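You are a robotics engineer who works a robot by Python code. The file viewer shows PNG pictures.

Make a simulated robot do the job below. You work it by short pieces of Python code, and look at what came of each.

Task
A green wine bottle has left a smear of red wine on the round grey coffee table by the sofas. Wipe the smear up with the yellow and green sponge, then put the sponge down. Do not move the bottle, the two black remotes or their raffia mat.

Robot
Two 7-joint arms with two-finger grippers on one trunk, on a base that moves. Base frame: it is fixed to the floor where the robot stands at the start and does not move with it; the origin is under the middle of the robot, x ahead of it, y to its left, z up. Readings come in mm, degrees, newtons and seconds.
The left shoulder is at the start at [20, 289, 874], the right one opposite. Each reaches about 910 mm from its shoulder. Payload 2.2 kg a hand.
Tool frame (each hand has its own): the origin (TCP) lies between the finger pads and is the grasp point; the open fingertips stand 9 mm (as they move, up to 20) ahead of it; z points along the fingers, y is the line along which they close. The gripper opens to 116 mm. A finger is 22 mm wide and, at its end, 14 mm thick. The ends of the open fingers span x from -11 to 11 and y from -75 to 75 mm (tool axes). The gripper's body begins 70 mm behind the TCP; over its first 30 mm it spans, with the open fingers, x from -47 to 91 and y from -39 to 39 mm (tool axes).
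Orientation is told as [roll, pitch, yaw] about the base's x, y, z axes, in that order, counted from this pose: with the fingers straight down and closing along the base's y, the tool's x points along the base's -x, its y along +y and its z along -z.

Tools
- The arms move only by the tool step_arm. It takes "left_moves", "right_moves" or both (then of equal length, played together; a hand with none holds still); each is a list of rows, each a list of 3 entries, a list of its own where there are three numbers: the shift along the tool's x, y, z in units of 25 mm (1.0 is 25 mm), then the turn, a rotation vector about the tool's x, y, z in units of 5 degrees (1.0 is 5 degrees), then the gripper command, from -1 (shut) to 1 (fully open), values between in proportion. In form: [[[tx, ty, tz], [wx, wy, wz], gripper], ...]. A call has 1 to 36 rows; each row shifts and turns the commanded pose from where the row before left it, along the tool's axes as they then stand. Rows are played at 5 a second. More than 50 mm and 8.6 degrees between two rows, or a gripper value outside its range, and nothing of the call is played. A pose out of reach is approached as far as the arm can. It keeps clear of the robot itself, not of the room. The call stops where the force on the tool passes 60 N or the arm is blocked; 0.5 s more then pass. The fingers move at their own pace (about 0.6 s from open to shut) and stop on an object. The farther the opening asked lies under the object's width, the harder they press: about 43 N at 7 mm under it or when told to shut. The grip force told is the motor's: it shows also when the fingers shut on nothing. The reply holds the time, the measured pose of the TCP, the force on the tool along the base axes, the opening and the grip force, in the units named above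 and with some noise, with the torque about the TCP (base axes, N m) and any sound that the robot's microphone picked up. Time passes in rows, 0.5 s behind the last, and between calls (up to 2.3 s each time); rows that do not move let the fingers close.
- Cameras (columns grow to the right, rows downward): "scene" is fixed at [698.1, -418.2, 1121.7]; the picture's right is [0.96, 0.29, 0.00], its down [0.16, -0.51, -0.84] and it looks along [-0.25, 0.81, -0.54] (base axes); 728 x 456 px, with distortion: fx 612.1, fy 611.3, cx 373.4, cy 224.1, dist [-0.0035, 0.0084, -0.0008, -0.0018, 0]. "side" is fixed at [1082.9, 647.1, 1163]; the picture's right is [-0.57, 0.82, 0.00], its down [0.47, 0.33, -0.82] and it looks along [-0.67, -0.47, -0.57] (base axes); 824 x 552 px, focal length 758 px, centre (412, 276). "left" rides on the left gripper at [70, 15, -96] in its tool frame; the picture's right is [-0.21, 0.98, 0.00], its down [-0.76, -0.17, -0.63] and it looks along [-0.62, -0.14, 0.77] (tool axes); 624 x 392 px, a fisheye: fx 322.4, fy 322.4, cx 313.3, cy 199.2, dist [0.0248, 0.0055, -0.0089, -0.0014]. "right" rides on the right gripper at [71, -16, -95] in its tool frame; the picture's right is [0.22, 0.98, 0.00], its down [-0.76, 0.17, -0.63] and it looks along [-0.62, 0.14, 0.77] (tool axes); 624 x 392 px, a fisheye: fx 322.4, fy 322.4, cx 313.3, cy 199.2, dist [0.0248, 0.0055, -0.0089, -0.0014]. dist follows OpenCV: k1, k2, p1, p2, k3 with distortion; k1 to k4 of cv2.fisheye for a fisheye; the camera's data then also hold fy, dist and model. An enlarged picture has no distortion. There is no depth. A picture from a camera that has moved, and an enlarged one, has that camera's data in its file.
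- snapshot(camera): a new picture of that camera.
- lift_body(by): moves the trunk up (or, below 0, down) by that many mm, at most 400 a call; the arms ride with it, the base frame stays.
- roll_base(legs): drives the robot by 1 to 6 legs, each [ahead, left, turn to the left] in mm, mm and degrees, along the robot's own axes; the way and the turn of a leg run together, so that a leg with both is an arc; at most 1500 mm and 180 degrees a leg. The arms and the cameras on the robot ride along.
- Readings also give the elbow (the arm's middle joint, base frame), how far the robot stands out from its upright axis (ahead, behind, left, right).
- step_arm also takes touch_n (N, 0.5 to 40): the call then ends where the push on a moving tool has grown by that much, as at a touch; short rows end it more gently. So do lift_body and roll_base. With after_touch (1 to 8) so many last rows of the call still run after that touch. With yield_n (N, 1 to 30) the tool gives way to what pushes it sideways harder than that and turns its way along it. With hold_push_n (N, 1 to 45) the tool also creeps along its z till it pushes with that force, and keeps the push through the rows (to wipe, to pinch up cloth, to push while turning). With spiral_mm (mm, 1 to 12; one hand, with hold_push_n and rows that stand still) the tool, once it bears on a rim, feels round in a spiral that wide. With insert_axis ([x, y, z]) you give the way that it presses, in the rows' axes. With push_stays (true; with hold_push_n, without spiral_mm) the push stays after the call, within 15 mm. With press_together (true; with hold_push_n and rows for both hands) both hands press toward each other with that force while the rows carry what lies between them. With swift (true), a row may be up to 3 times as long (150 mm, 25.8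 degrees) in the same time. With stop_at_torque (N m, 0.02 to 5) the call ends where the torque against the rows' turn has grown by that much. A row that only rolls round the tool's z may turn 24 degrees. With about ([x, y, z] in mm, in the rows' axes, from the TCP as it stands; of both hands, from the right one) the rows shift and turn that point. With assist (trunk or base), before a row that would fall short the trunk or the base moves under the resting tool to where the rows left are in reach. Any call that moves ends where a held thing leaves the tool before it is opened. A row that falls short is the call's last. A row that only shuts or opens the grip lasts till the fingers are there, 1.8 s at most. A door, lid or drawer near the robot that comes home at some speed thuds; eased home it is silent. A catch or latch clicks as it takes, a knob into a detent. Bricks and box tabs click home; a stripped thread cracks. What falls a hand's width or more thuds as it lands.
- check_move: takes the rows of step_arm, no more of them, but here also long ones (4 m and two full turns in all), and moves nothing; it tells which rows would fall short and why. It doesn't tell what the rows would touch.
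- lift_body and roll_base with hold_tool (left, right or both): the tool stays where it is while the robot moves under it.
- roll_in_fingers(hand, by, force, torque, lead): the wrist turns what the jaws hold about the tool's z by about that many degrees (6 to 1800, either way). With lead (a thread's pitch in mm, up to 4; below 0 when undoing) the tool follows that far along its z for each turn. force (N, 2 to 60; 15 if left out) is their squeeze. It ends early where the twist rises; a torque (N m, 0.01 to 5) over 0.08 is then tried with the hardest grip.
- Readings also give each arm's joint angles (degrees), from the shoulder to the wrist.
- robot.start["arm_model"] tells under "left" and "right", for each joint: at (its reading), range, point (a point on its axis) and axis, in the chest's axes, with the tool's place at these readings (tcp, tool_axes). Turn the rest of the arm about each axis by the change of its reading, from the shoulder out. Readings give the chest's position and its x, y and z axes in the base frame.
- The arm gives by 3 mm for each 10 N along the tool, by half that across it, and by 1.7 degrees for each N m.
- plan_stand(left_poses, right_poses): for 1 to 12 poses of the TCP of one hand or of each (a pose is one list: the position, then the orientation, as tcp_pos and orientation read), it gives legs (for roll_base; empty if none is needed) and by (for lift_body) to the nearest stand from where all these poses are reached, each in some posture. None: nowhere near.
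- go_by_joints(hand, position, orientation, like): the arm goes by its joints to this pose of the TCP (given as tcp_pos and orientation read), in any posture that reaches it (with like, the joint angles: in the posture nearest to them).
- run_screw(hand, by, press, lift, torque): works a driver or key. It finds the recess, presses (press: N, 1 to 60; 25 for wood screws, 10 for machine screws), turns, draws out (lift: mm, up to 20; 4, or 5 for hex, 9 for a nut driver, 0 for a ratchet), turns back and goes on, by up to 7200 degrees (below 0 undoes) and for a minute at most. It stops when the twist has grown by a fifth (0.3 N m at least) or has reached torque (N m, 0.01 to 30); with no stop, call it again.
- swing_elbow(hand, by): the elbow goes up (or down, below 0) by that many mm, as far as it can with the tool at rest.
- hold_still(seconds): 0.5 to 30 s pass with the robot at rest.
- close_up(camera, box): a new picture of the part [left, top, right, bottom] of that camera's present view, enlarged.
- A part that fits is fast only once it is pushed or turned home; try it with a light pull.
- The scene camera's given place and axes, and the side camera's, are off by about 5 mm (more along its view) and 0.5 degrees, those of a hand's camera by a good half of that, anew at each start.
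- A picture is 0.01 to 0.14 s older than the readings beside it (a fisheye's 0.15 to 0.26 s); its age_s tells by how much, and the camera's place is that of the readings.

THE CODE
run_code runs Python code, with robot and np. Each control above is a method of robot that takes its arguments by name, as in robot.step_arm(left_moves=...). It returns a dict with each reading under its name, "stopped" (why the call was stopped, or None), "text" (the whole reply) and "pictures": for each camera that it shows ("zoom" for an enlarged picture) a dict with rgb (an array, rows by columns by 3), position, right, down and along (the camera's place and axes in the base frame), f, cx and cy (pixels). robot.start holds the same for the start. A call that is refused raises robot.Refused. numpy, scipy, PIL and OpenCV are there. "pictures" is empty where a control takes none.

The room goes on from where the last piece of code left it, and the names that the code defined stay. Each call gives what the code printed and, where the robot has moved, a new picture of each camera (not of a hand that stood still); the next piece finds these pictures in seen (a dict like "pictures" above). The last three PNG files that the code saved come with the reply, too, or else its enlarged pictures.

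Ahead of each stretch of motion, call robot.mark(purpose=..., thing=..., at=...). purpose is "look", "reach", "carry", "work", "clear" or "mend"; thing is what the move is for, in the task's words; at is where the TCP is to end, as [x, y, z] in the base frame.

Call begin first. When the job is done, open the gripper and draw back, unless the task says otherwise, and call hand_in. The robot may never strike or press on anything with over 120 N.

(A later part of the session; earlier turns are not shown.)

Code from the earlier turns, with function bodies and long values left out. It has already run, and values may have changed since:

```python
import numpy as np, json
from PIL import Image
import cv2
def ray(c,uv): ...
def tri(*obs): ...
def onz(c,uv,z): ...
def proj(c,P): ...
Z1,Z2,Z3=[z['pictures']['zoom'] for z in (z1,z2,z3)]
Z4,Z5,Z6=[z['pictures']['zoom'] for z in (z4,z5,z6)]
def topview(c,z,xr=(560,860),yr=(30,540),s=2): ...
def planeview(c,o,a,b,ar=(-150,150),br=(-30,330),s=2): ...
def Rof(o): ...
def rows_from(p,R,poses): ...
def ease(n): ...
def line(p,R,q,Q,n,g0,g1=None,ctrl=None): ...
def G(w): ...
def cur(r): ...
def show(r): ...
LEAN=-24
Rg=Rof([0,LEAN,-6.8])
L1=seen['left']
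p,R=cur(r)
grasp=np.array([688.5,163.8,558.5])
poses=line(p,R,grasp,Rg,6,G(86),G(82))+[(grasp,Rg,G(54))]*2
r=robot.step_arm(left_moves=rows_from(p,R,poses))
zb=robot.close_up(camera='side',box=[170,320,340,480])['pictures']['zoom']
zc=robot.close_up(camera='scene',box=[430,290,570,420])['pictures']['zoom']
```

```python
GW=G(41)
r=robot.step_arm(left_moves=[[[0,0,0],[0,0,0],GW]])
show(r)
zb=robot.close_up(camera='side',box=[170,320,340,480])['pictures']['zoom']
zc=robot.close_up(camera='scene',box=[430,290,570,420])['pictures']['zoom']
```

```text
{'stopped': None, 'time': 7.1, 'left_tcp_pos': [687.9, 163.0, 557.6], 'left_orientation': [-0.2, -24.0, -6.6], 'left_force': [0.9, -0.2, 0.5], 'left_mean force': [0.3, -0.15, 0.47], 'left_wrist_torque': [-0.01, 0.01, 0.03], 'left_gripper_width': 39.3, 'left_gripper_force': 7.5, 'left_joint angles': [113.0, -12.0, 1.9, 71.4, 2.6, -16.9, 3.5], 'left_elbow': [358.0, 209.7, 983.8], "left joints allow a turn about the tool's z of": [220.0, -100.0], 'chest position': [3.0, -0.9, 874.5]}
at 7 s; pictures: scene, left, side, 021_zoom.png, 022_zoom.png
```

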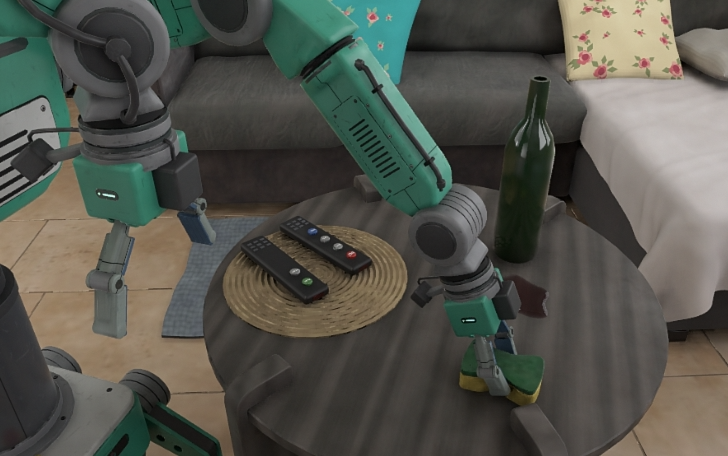

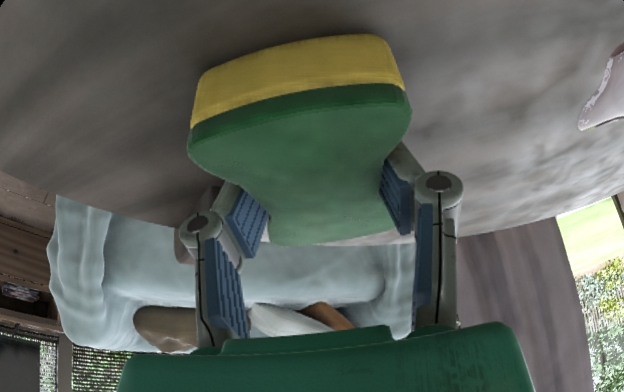

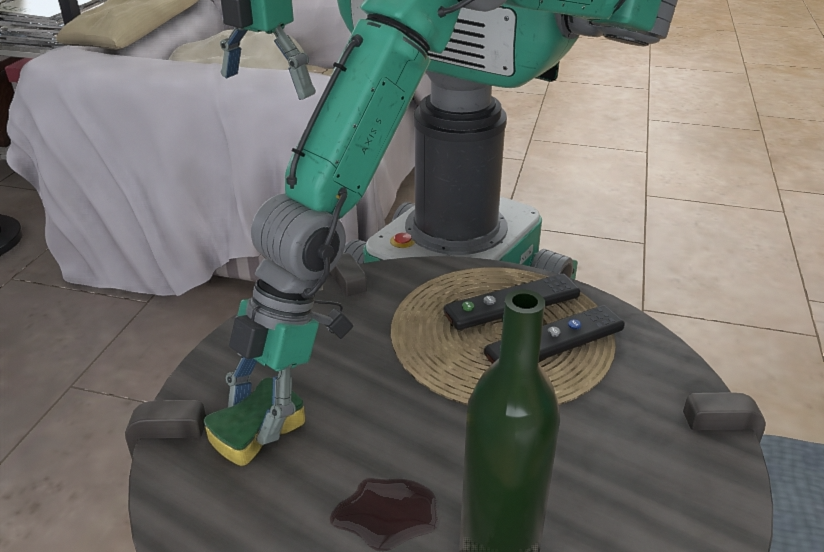

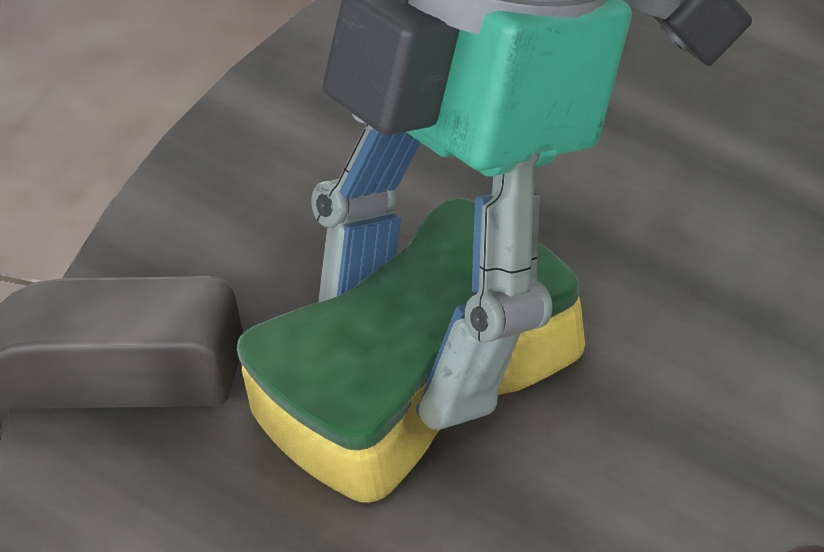

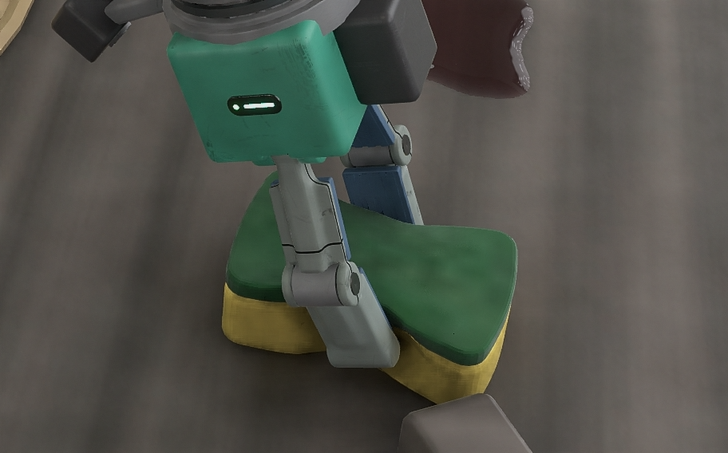

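```python
from scipy.interpolate import CubicSpline
YAW=55
Rw=Rof([0,LEAN,YAW]);U=np.array([np.cos(np.radians(YAW)),np.sin(np.radians(YAW))]);V=np.array([-U[1],U[0]])
BOT=np.array([677,465.]);BR=37
smear=np.array([(685,398),(710,380),(737,367),(734,340),(740,306),(720,302),(674,304),(658,330),(647,355),(652,376),(668,386)],float)
def sd(c,pt):
    d=np.atleast_2d(pt)-c;q=np.abs(np.stack([d@U,d@V],1))-[46.5-6,32-6]
    return np.linalg.norm(np.maximum(q,0),axis=1)+np.minimum(q.max(1),0)-6
way=np.array([(634,349),(660,357),(695,358),(728,349),(742,325),(722,302),(682,305),(645,325),(634,349)],float)
d=np.r_[0,np.cumsum(np.linalg.norm(np.diff(way,axis=0),axis=1))]
cs=CubicSpline(d,way,bc_type='periodic');LL=d[-1]
pts=cs(np.arange(0,LL,1.))
print('loop',LL,'bottle gap',min(sd(c,BOT)[0] for c in pts)-BR)
print('rub mm',sum((sd(c,smear)<0).astype(int) for c in pts))
def tcp(c,z): return np.r_[np.array(c)-3.5*U,z]
print('wrist dist',max(np.linalg.norm(tcp(c,555)-Rw[:,2]*208-[20,289,874]) for c in pts))
p,R=cur(r)
hover=tcp(way[0],562)
carry=line(p,R,hover,Rw,16,GW,ctrl=[p+[0,10,60],hover+[0,-10,60]])
loop=[(tcp(cs(s),555),Rw,GW) for s in np.linspace(0,LL,19)[1:]]
print(robot.check_move(left_moves=rows_from(p,R,carry+loop))['text'])
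print(np.array([c[0] for c in carry]).round())
```

```text
loop 263.2594573524017 bottle gap 15.916060690313124
rub mm [ 34  67  79  92  81 108  70 134  98  75  50]
wrist dist 684.701194178313
every row is in reach
[[688. 163. 560.]
 [688. 165. 565.]
 [687. 169. 573.]
 [684. 178. 582.]
 [680. 191. 590.]
 [675. 209. 598.]
 [668. 231. 603.]
 [660. 255. 605.]
 [652. 279. 604.]
 [645. 300. 600.]
 [640. 318. 593.]
 [636. 331. 585.]
 [633. 340. 577.]
 [632. 344. 569.]
 [632. 346. 564.]
 [632. 346. 562.]]
at 7 s; pictures: scene, side
```

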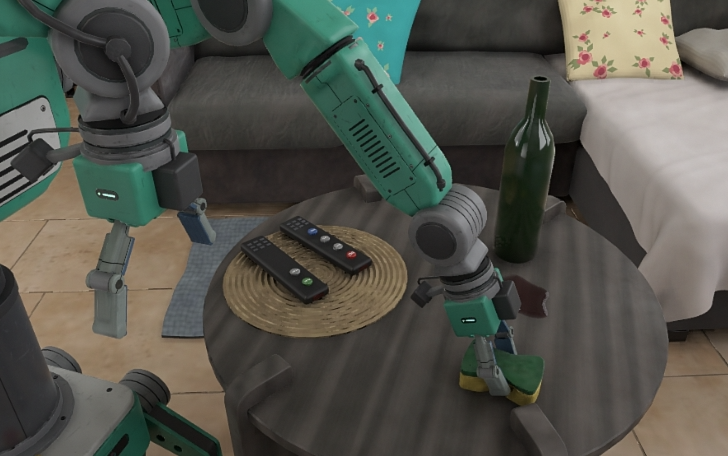

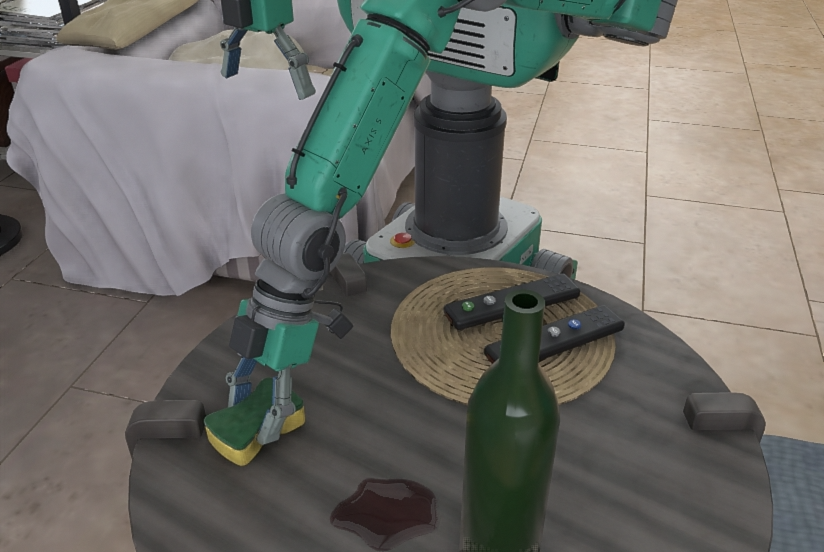

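```python
robot.mark(purpose='carry',thing='yellow and green sponge',at=tcp(way[0],556).tolist())
r=robot.step_arm(left_moves=rows_from(p,R,carry));show(r)
if not r['stopped']:
    p,R=cur(r)
    r=robot.step_arm(left_moves=rows_from(p,R,[(tcp(way[0],z),Rw,GW) for z in np.linspace(p[2],554,7)[1:]]),touch_n=4);show(r)
zc=robot.close_up(camera='scene',box=[400,210,580,350])['pictures']['zoom']
zb=robot.close_up(camera='side',box=[300,380,530,552])['pictures']['zoom']
```

```text
{'stopped': None, 'time': 10.6, 'left_tcp_pos': [632.3, 345.8, 562.0], 'left_orientation': [-0.1, -24.0, 55.1], 'left_force': [0.7, -1.2, -1.1], 'left_wrist_torque': [-0.02, 0.03, 0.0], 'left_gripper_width': 40.9, 'left_gripper_force': 6.8, 'left_joint angles': [112.9, -19.3, -23.8, 81.0, 18.7, -23.9, 49.5], 'left_elbow': [348.8, 178.2, 981.5], "left joints allow a turn about the tool's z of": [280.0, -30.0], 'chest position': [3.1, -0.7, 875.0]}
{'stopped': "stopped in row 6 (left hand): the force on the tool changed by as much as was asked; the commanded pose now lies on the row's line, as far along as the tool got", 'time': 12.5, 'left_tcp_pos': [632.0, 346.7, 556.5], 'left_orientation': [-0.1, -24.0, 55.1], 'left_force': [0.0, 0.5, 1.6], 'left_wrist_torque': [0.0, -0.01, 0.01], 'left_gripper_width': 40.9, 'left_gripper_force': 7.5, 'left_joint angles': [112.3, -19.2, -23.8, 80.8, 18.7, -23.5, 49.5], 'left_elbow': [352.4, 178.8, 979.5], "left joints allow a turn about the tool's z of": [280.0, -30.0], 'chest position': [2.8, -0.8, 875.0]}
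at 13 s; pictures: scene, left, side, 028_zoom.png, 029_zoom.png
```

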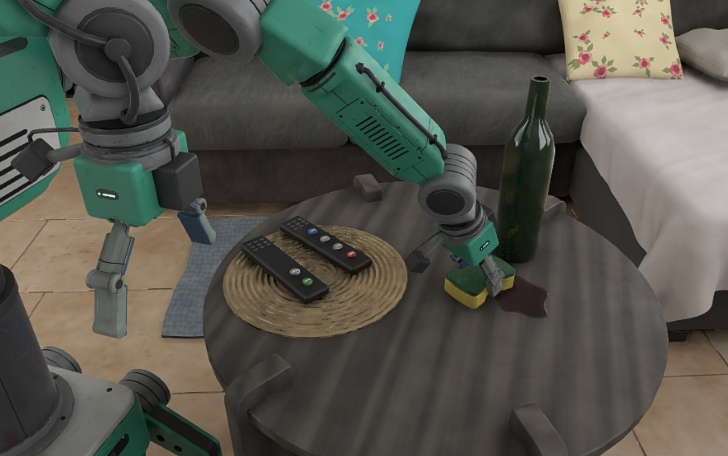

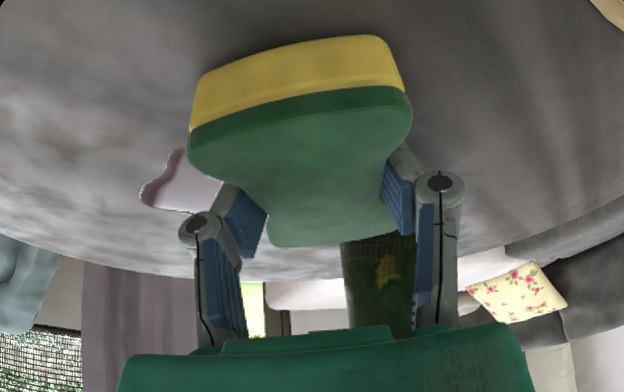

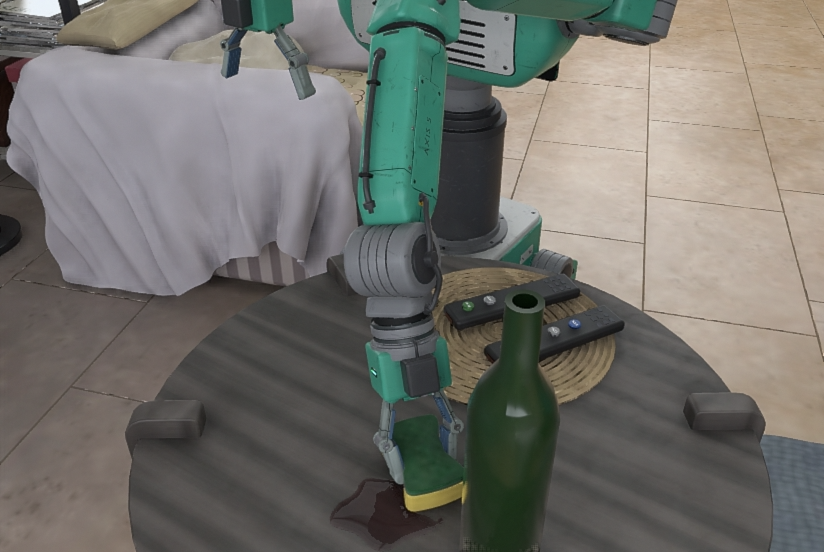

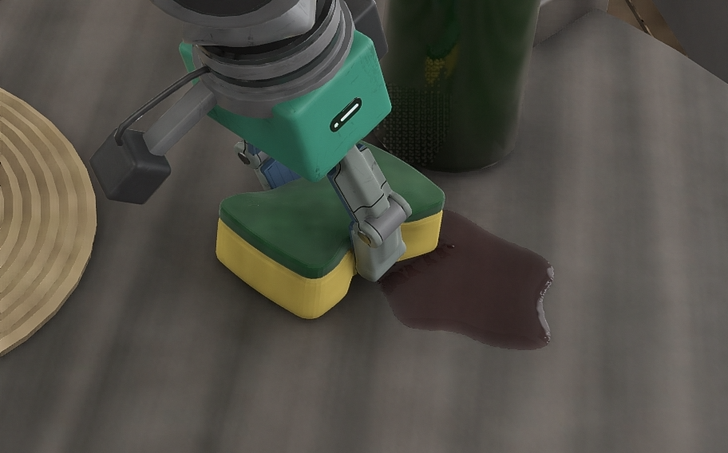

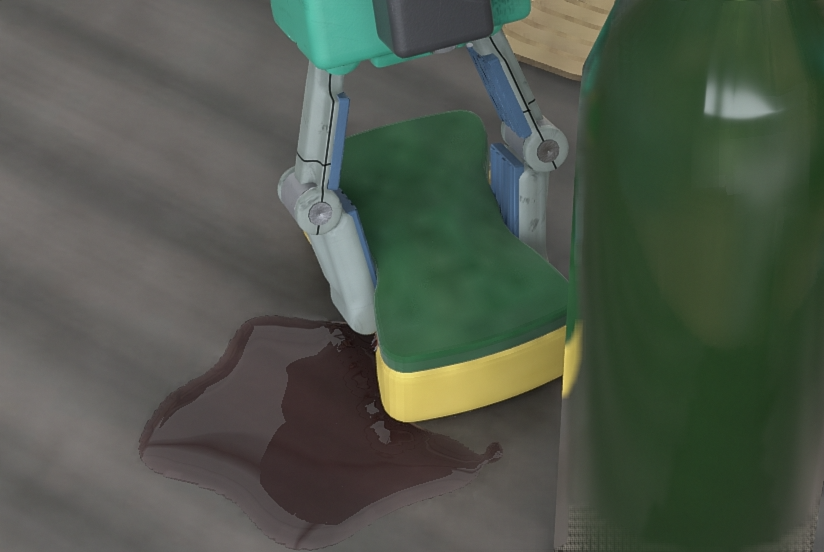

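```python
q,e=tri((zc,(447,192)),(zb,(380,364)));q2,e2=tri((zc,(216,204)),(zb,(483,108)))
c=(q+q2)[:2]/2+[-0.5,4.5];print(q,e,q2,e2,'centre',c,'planned',way[0])
if np.linalg.norm(c-way[0])<4:
    ZW=554.5
    p,R=cur(r)
    ss=np.linspace(0,d[5],19)[1:]
    poses=[(tcp(cs(1),ZW),Rw,GW)]+[(tcp(cs(s),ZW),Rw,GW) for s in ss]
    robot.mark(purpose='work',thing='smear of red wine',at=poses[-1][0].tolist())
    r=robot.step_arm(left_moves=rows_from(p,R,poses));show(r)
    zc=robot.close_up(camera='scene',box=[430,220,610,360])['pictures']['zoom']
    zb=robot.close_up(camera='side',box=[270,380,500,552])['pictures']['zoom']
```

```text
[686.2 361.1 561.4] [0.3, 0.3] [580.2 326.  559.4] [3.9, 3.9] centre [632.7  348.05] planned [634. 349.]
{'stopped': None, 'time': 16.7, 'left_tcp_pos': [721.5, 299.5, 555.2], 'left_orientation': [-0.3, -24.2, 55.0], 'left_force': [1.1, 1.2, 3.4], 'left_wrist_torque': [0.01, -0.01, -0.01], 'left_gripper_width': 40.9, 'left_gripper_force': 6.5, 'left_joint angles': [99.1, -18.0, -30.9, 49.0, 15.8, -42.7, 59.5], 'left_elbow': [369.7, 190.5, 906.1], "left joints allow a turn about the tool's z of": [260.0, -120.0], 'chest position': [3.0, -0.8, 875.0]}
at 17 s; pictures: scene, left, side, 032_zoom.png, 033_zoom.png
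```

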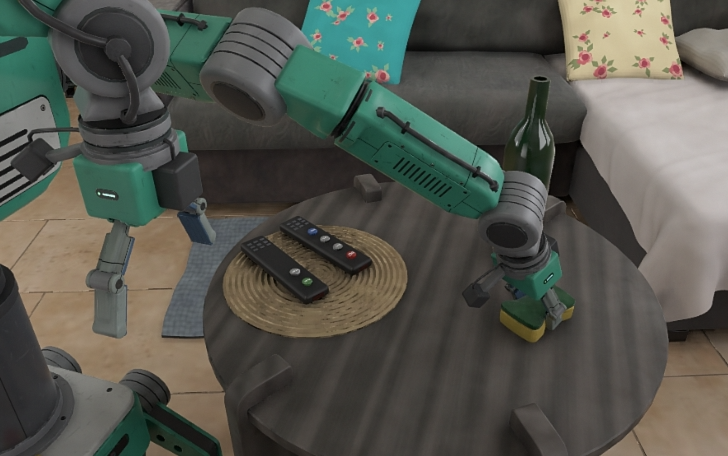

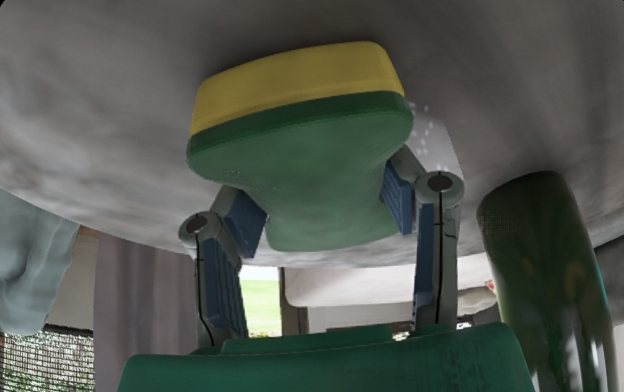

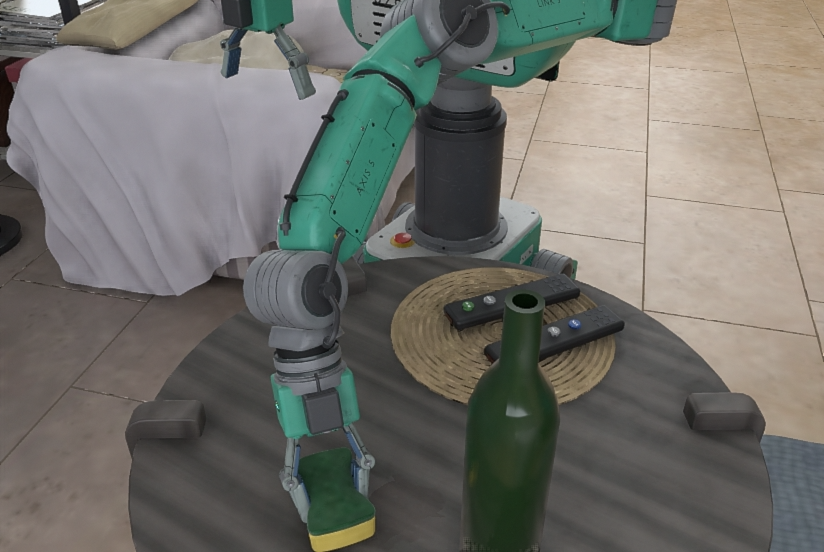

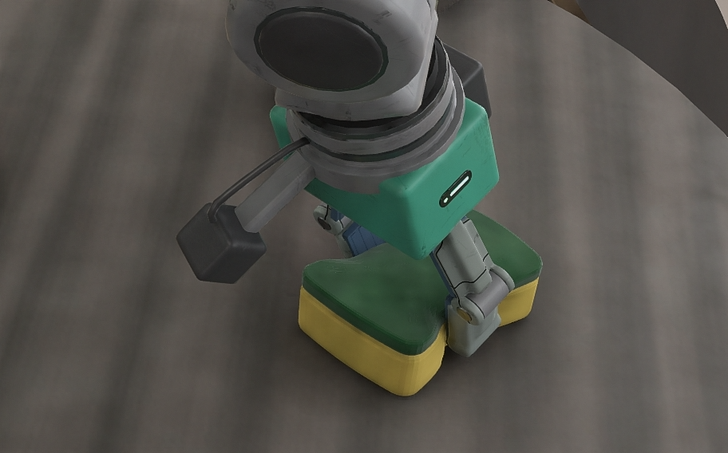

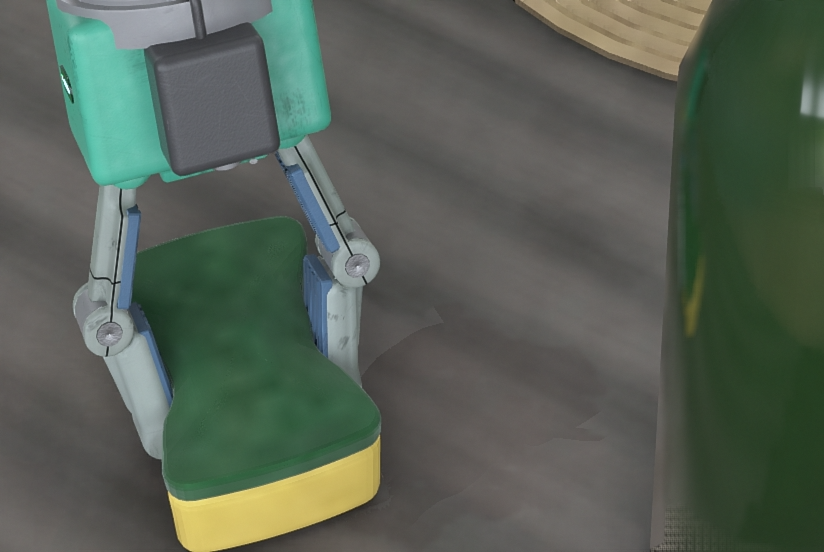

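```python
za=robot.close_up(camera='left',box=[380,70,520,210])['pictures']['zoom']
def enh(im,lo=60,hi=130): return np.clip((im.astype(float)-lo)*255/(hi-lo),0,255).astype(np.uint8)
kw=dict(xr=(590,800),yr=(240,450),s=3)
Image.fromarray(np.hstack([enh(topview(zb,528,**kw)),topview(za,529,**kw)])).save('top.png')
Image.fromarray(za['rgb']).save('za.png')
```

```text
at 17 s; pictures: top.png, za.png
```

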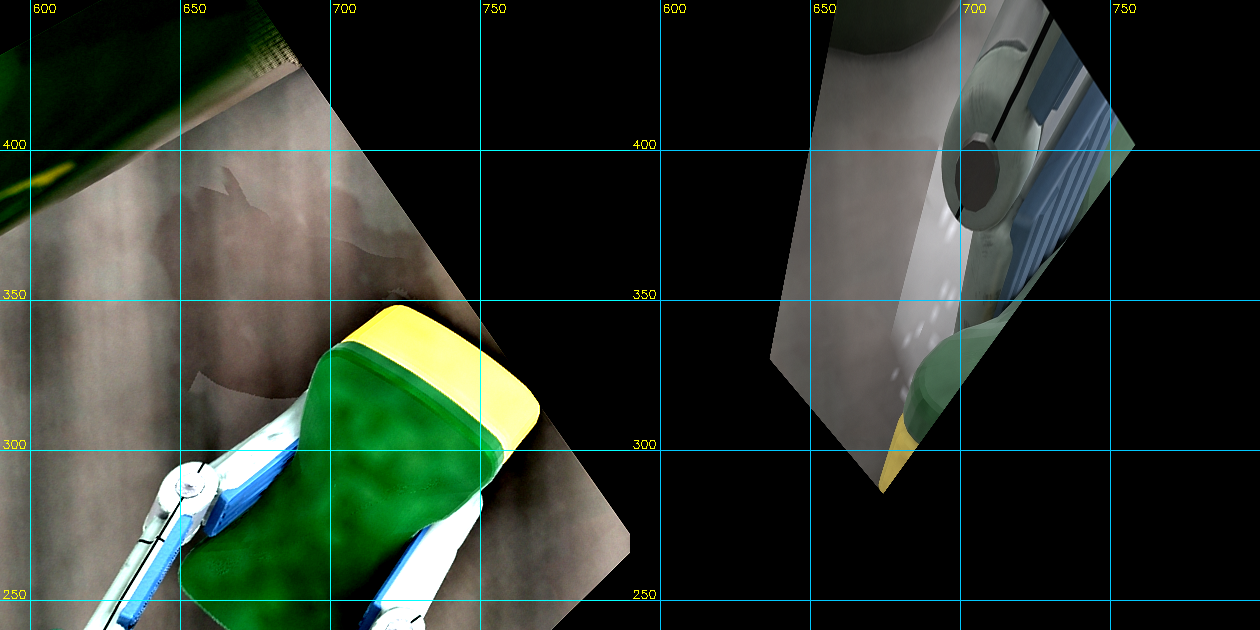

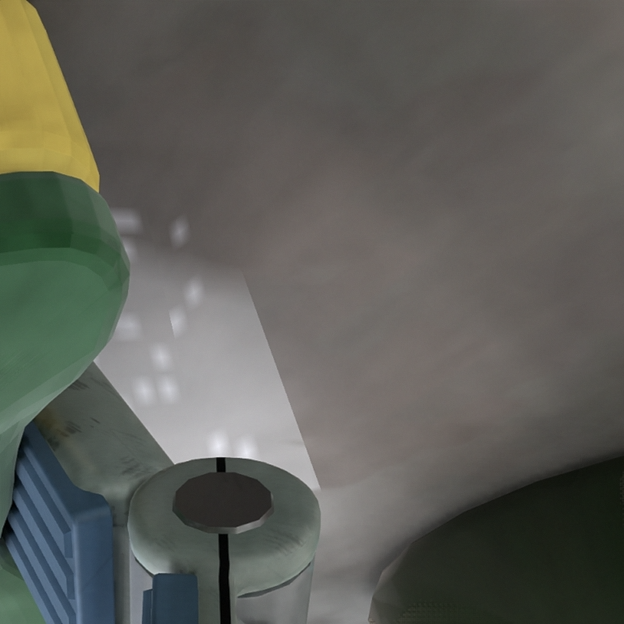

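```python
zb_prev=zb
way2=np.array([(722,302),(682,305),(645,325),(632,349),(660,359),(695,360),(730,352),(744,326),(722,302)],float)
d2=np.r_[0,np.cumsum(np.linalg.norm(np.diff(way2,axis=0),axis=1))]
cs2=CubicSpline(d2,way2,bc_type='periodic');L2=d2[-1]
print('gap',min(sd(c,BOT)[0] for c in cs2(np.arange(0,L2)))-BR)
pc,Rc=poses[-1][0],Rw   # last commanded pose
ZW=554.0
poses=[(tcp(cs2(s),ZW),Rw,GW) for s in np.linspace(0,L2,29)[1:]]
robot.mark(purpose='work',thing='smear of red wine',at=poses[-1][0].tolist())
r=robot.step_arm(left_moves=rows_from(pc,Rc,poses));show(r)
zb=robot.close_up(camera='side',box=[270,380,500,552])['pictures']['zoom']
za=robot.close_up(camera='left',box=[380,70,520,210])['pictures']['zoom']
Image.fromarray(np.hstack([enh(topview(zb_prev,528,**kw)),enh(topview(zb,528,**kw))])).save('top.png')
Image.fromarray(za['rgb']).save('za.png');Image.fromarray(zb['rgb']).save('zb.png')
```

```text
gap 13.89069622197745
{'stopped': None, 'time': 22.7, 'left_tcp_pos': [721.6, 299.1, 555.0], 'left_orientation': [-0.4, -24.3, 55.0], 'left_force': [1.0, 1.9, 2.7], 'left_wrist_torque': [0.02, -0.01, 0.03], 'left_gripper_width': 40.9, 'left_gripper_force': 7.3, 'left_joint angles': [100.8, -15.0, -22.5, 49.0, 3.9, -42.2, 64.9], 'left_elbow': [374.8, 207.6, 909.7], "left joints allow a turn about the tool's z of": [260.0, -120.0], 'chest position': [2.9, -0.8, 874.0]}
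at 23 s; pictures: scene, side, top.png, za.png, zb.png
```

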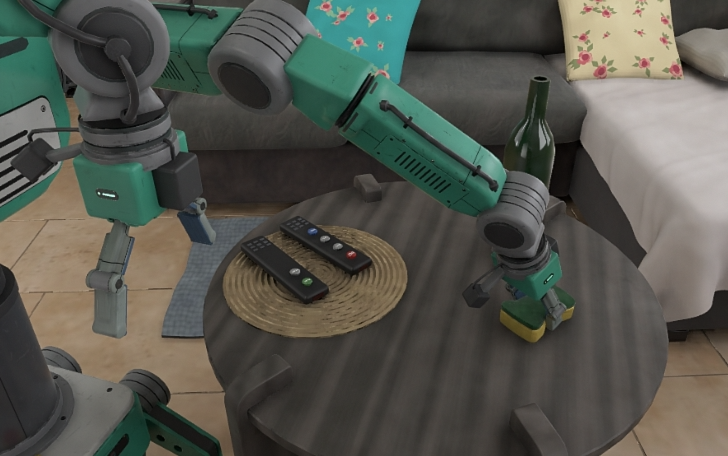

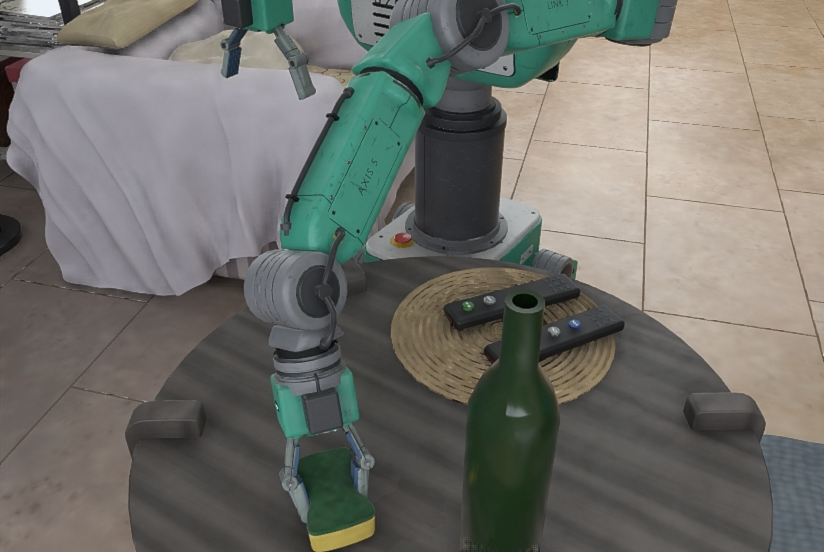

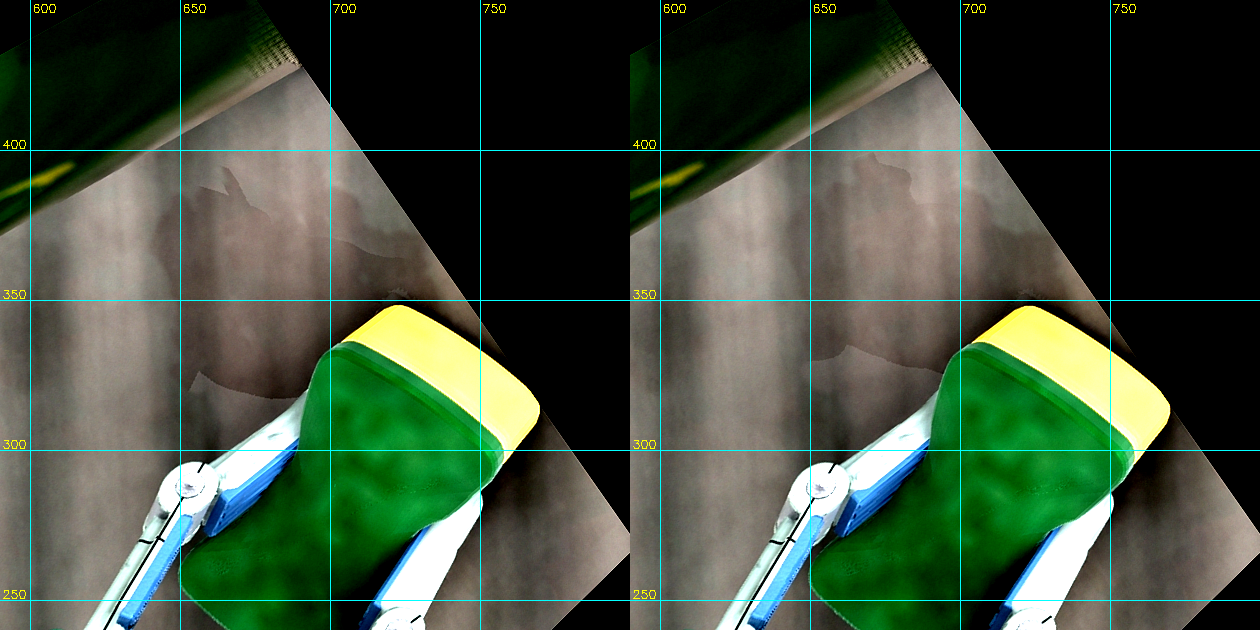

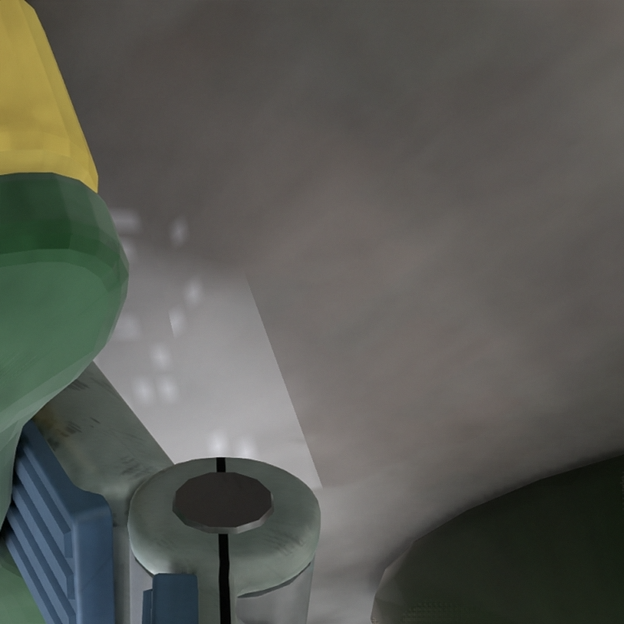

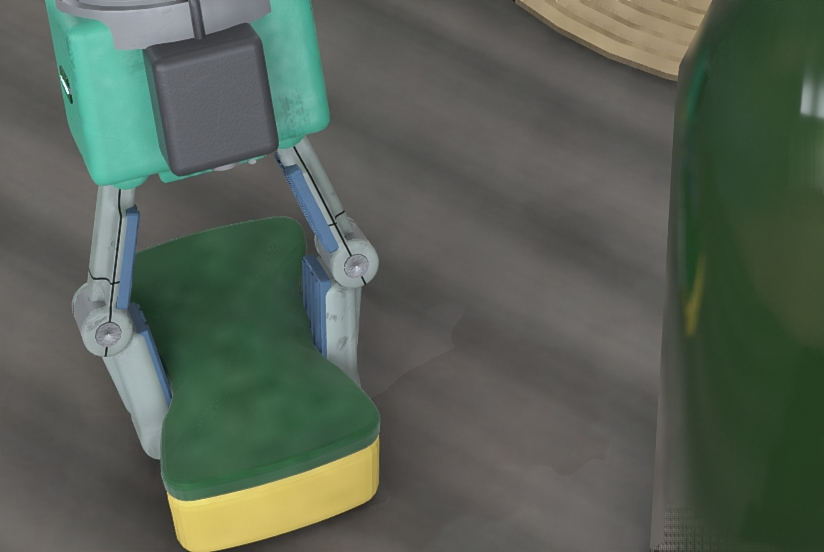

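```python
def rect(c,z=528,xr=(590,800),yr=(240,450),s=3):
    xs=np.arange(xr[0],xr[1],1/s);ys=np.arange(yr[1],yr[0],-1/s);X,Y=np.meshgrid(xs,ys)
    uv=proj(c,np.stack([X.ravel(),Y.ravel(),np.full(X.size,z)],1)).astype(np.float32)
    return cv2.remap(c['rgb'].astype(np.float32),uv[:,0].reshape(X.shape),uv[:,1].reshape(X.shape),cv2.INTER_LINEAR)
def tint(c,**k):
    im=cv2.GaussianBlur(rect(c,**k),(0,0),2)+1e-3;return np.log(im[...,0]/im[...,1])
def cm(t,lo=0,hi=.12):
    im=np.ascontiguousarray(cv2.applyColorMap(np.clip((t-lo)/(hi-lo)*255,0,255).astype(np.uint8),cv2.COLORMAP_TURBO)[...,::-1])
    for x in range(600,800,50): cv2.line(im,((x-590)*3,0),((x-590)*3,630),(0,0,0),1)
    for y in range(250,450,50): cv2.line(im,(0,(450-y)*3),(630,(450-y)*3),(0,0,0),1)
    return im
T=[tint(c) for c in (Z3,zb_prev,zb)]
def box(t,x0,x1,y0,y1): return round(float(t[(450-y1)*3:(450-y0)*3,(x0-590)*3:(x1-590)*3].mean()),4)
for t in T: print(box(t,660,690,345,375),box(t,610,630,320,360),box(t,670,695,402,412))
Image.fromarray(np.hstack([cm(t) for t in T])).save('top.png')
```

```text
0.212 0.0256 0.0264
0.05 0.0246 0.0234
0.043 0.0247 0.0237
at 23 s; pictures: top.png
```

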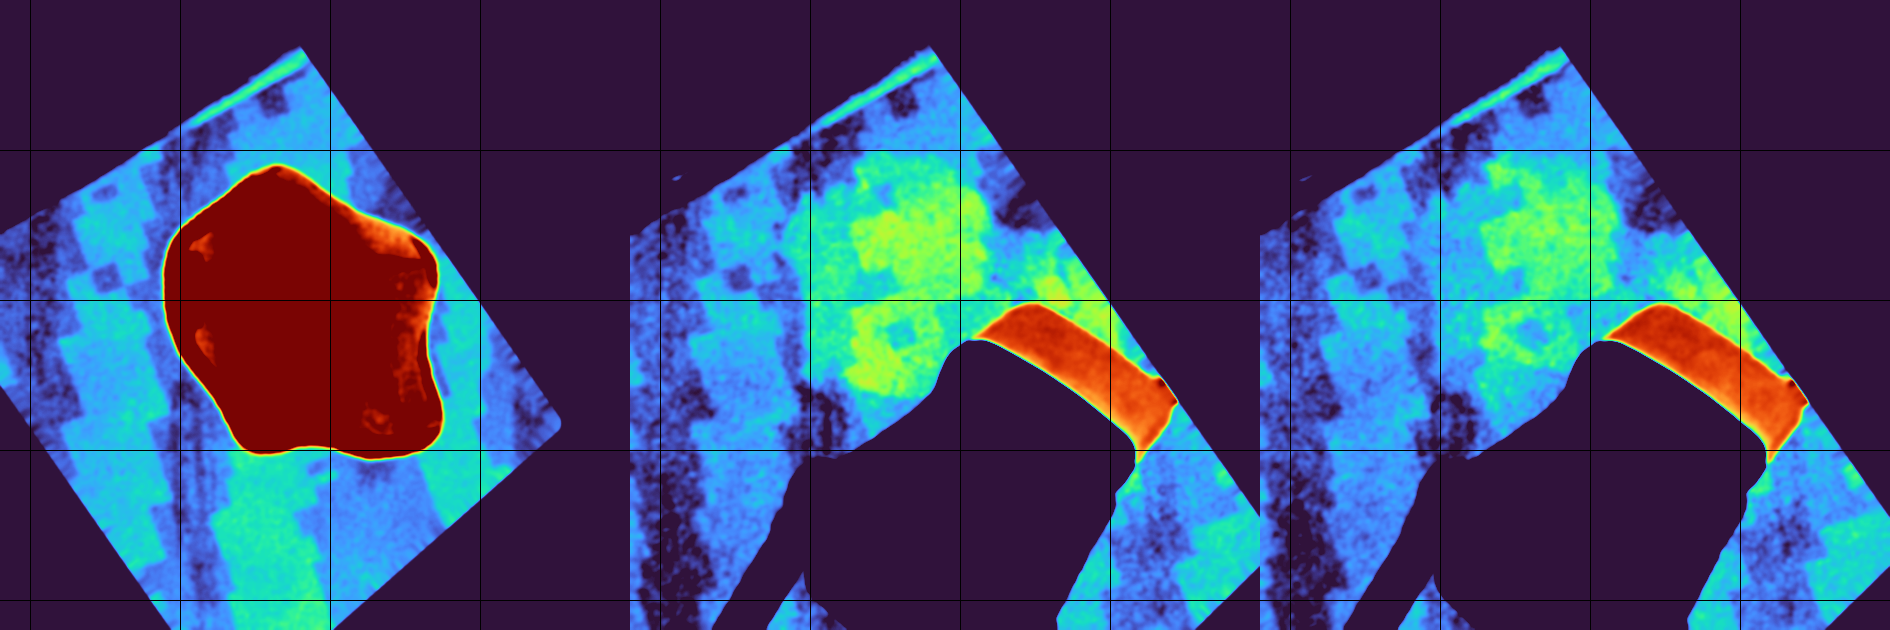

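```python
def UV(y): u=np.array([np.cos(np.radians(y)),np.sin(np.radians(y))]);return u,np.array([-u[1],u[0]])
def sd3(c,pt):
    u,v=UV(c[2]);dd=np.atleast_2d(pt)-c[:2];q=np.abs(np.stack([dd@u,dd@v],1))-[46.5-6,32-6]
    return np.linalg.norm(np.maximum(q,0),axis=1)+np.minimum(q.max(1),0)-6
def pose3(c,z): u,v=UV(c[2]);return (np.r_[c[:2]-3.5*u,z],Rof([0,LEAN,c[2]]),GW)
from scipy.interpolate import PchipInterpolator
def path(w,step):
    w=np.array(w,float);dd=np.r_[0,np.cumsum(np.linalg.norm(np.diff(w[:,:2],axis=0),axis=1))]
    f=PchipInterpolator(dd,w);n=int(np.ceil(dd[-1]/step));return f(np.linspace(0,dd[-1],n+1)[1:])
w3=[(722,302,55),(690,322,65),(650,340,74),(628,358,75),(645,366,76),(680,364,76),(712,362,66),(738,352,55),(744,330,55),(722,302,55)]
pts=path(w3,1)
print(len(pts),'gap',min(sd3(c,BOT)[0] for c in pts)-BR,'wrist',max(np.linalg.norm(pose3(c,554)[0]-pose3(c,554)[1][:,2]*208-[20,289,874]) for c in pts))
film=np.array([(643,375),(665,402),(690,403),(708,392),(740,372),(750,350),(660,335),(685,365)],float)
print('rub',sum((sd3(c,film)<0).astype(int) for c in pts))
pc,Rc=poses[-1][:2]
poses3=[pose3(c,553.3) for c in path(w3,10)]
print(len(poses3),robot.check_move(left_moves=rows_from(pc,Rc,poses3))['text'])
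```

```text
283 gap 12.486678076504248 wrist 686.6226362192372
rub [ 91  54  57  57  75  72 133 123]
29 every row is in reach
at 23 s; pictures: scene, side
```

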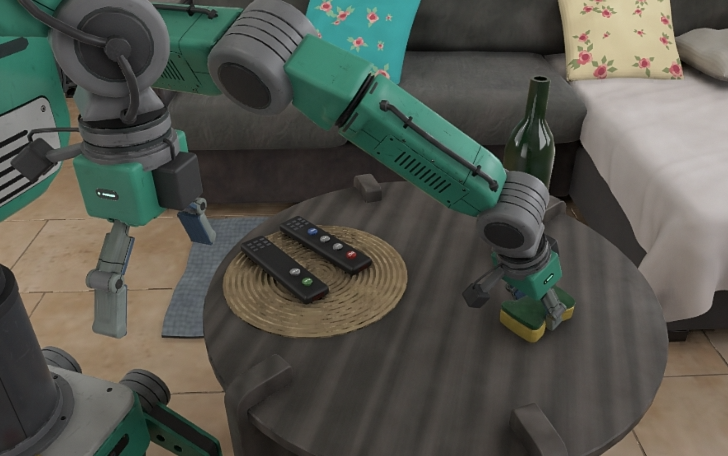

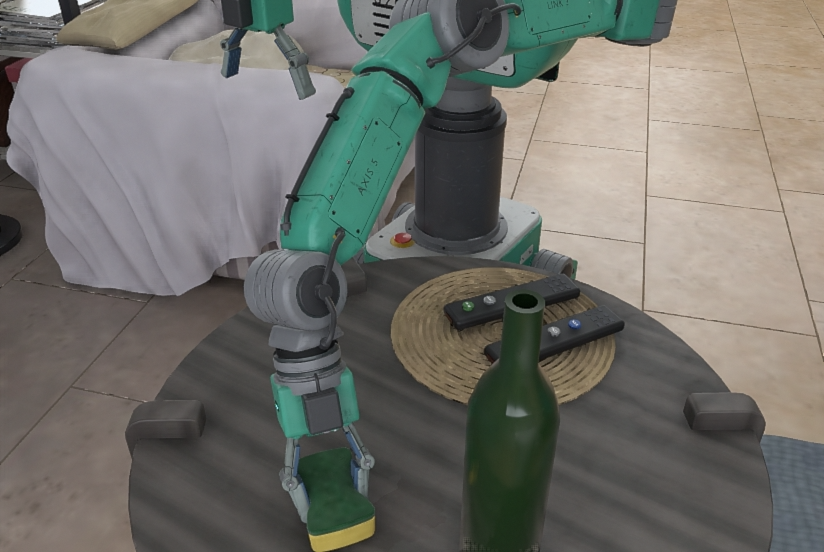

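```python
poses=poses3
robot.mark(purpose='work',thing='smear of red wine',at=poses[-1][0].tolist())
r=robot.step_arm(left_moves=rows_from(pc,Rc,poses));show(r)
hist=[zb_prev,zb]
zb=robot.close_up(camera='side',box=[270,380,500,552])['pictures']['zoom'];hist.append(zb)
za=robot.snapshot(camera='left')['pictures']['left']
T=[tint(c) for c in hist]
for t in T: print(box(t,660,690,345,375),box(t,610,630,320,360),box(t,670,695,402,412))
Image.fromarray(np.vstack([np.hstack([enh(topview(c,528,**kw)) for c in hist[-3:]]),np.hstack([cm(t) for t in T[-3:]])])).save('top.png')
Image.fromarray(za['rgb']).save('za.png');Image.fromarray(zb['rgb']).save('zb.png')
```

```text
{'stopped': None, 'time': 28.9, 'left_tcp_pos': [720.7, 299.8, 555.6], 'left_orientation': [-0.1, -24.4, 54.8], 'left_force': [2.8, 0.4, 3.4], 'left_wrist_torque': [0.02, -0.03, -0.02], 'left_gripper_width': 40.9, 'left_gripper_force': 7.6, 'left_joint angles': [101.2, -12.7, -17.0, 48.6, -4.4, -42.3, 68.7], 'left_elbow': [375.8, 218.6, 916.7], "left joints allow a turn about the tool's z of": [260.0, -120.0], 'chest position': [3.2, 0.2, 875.2]}
0.05 0.0246 0.0234
0.043 0.0247 0.0237
0.0354 0.0241 0.0227
at 29 s; pictures: scene, side, top.png, za.png, zb.png
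```

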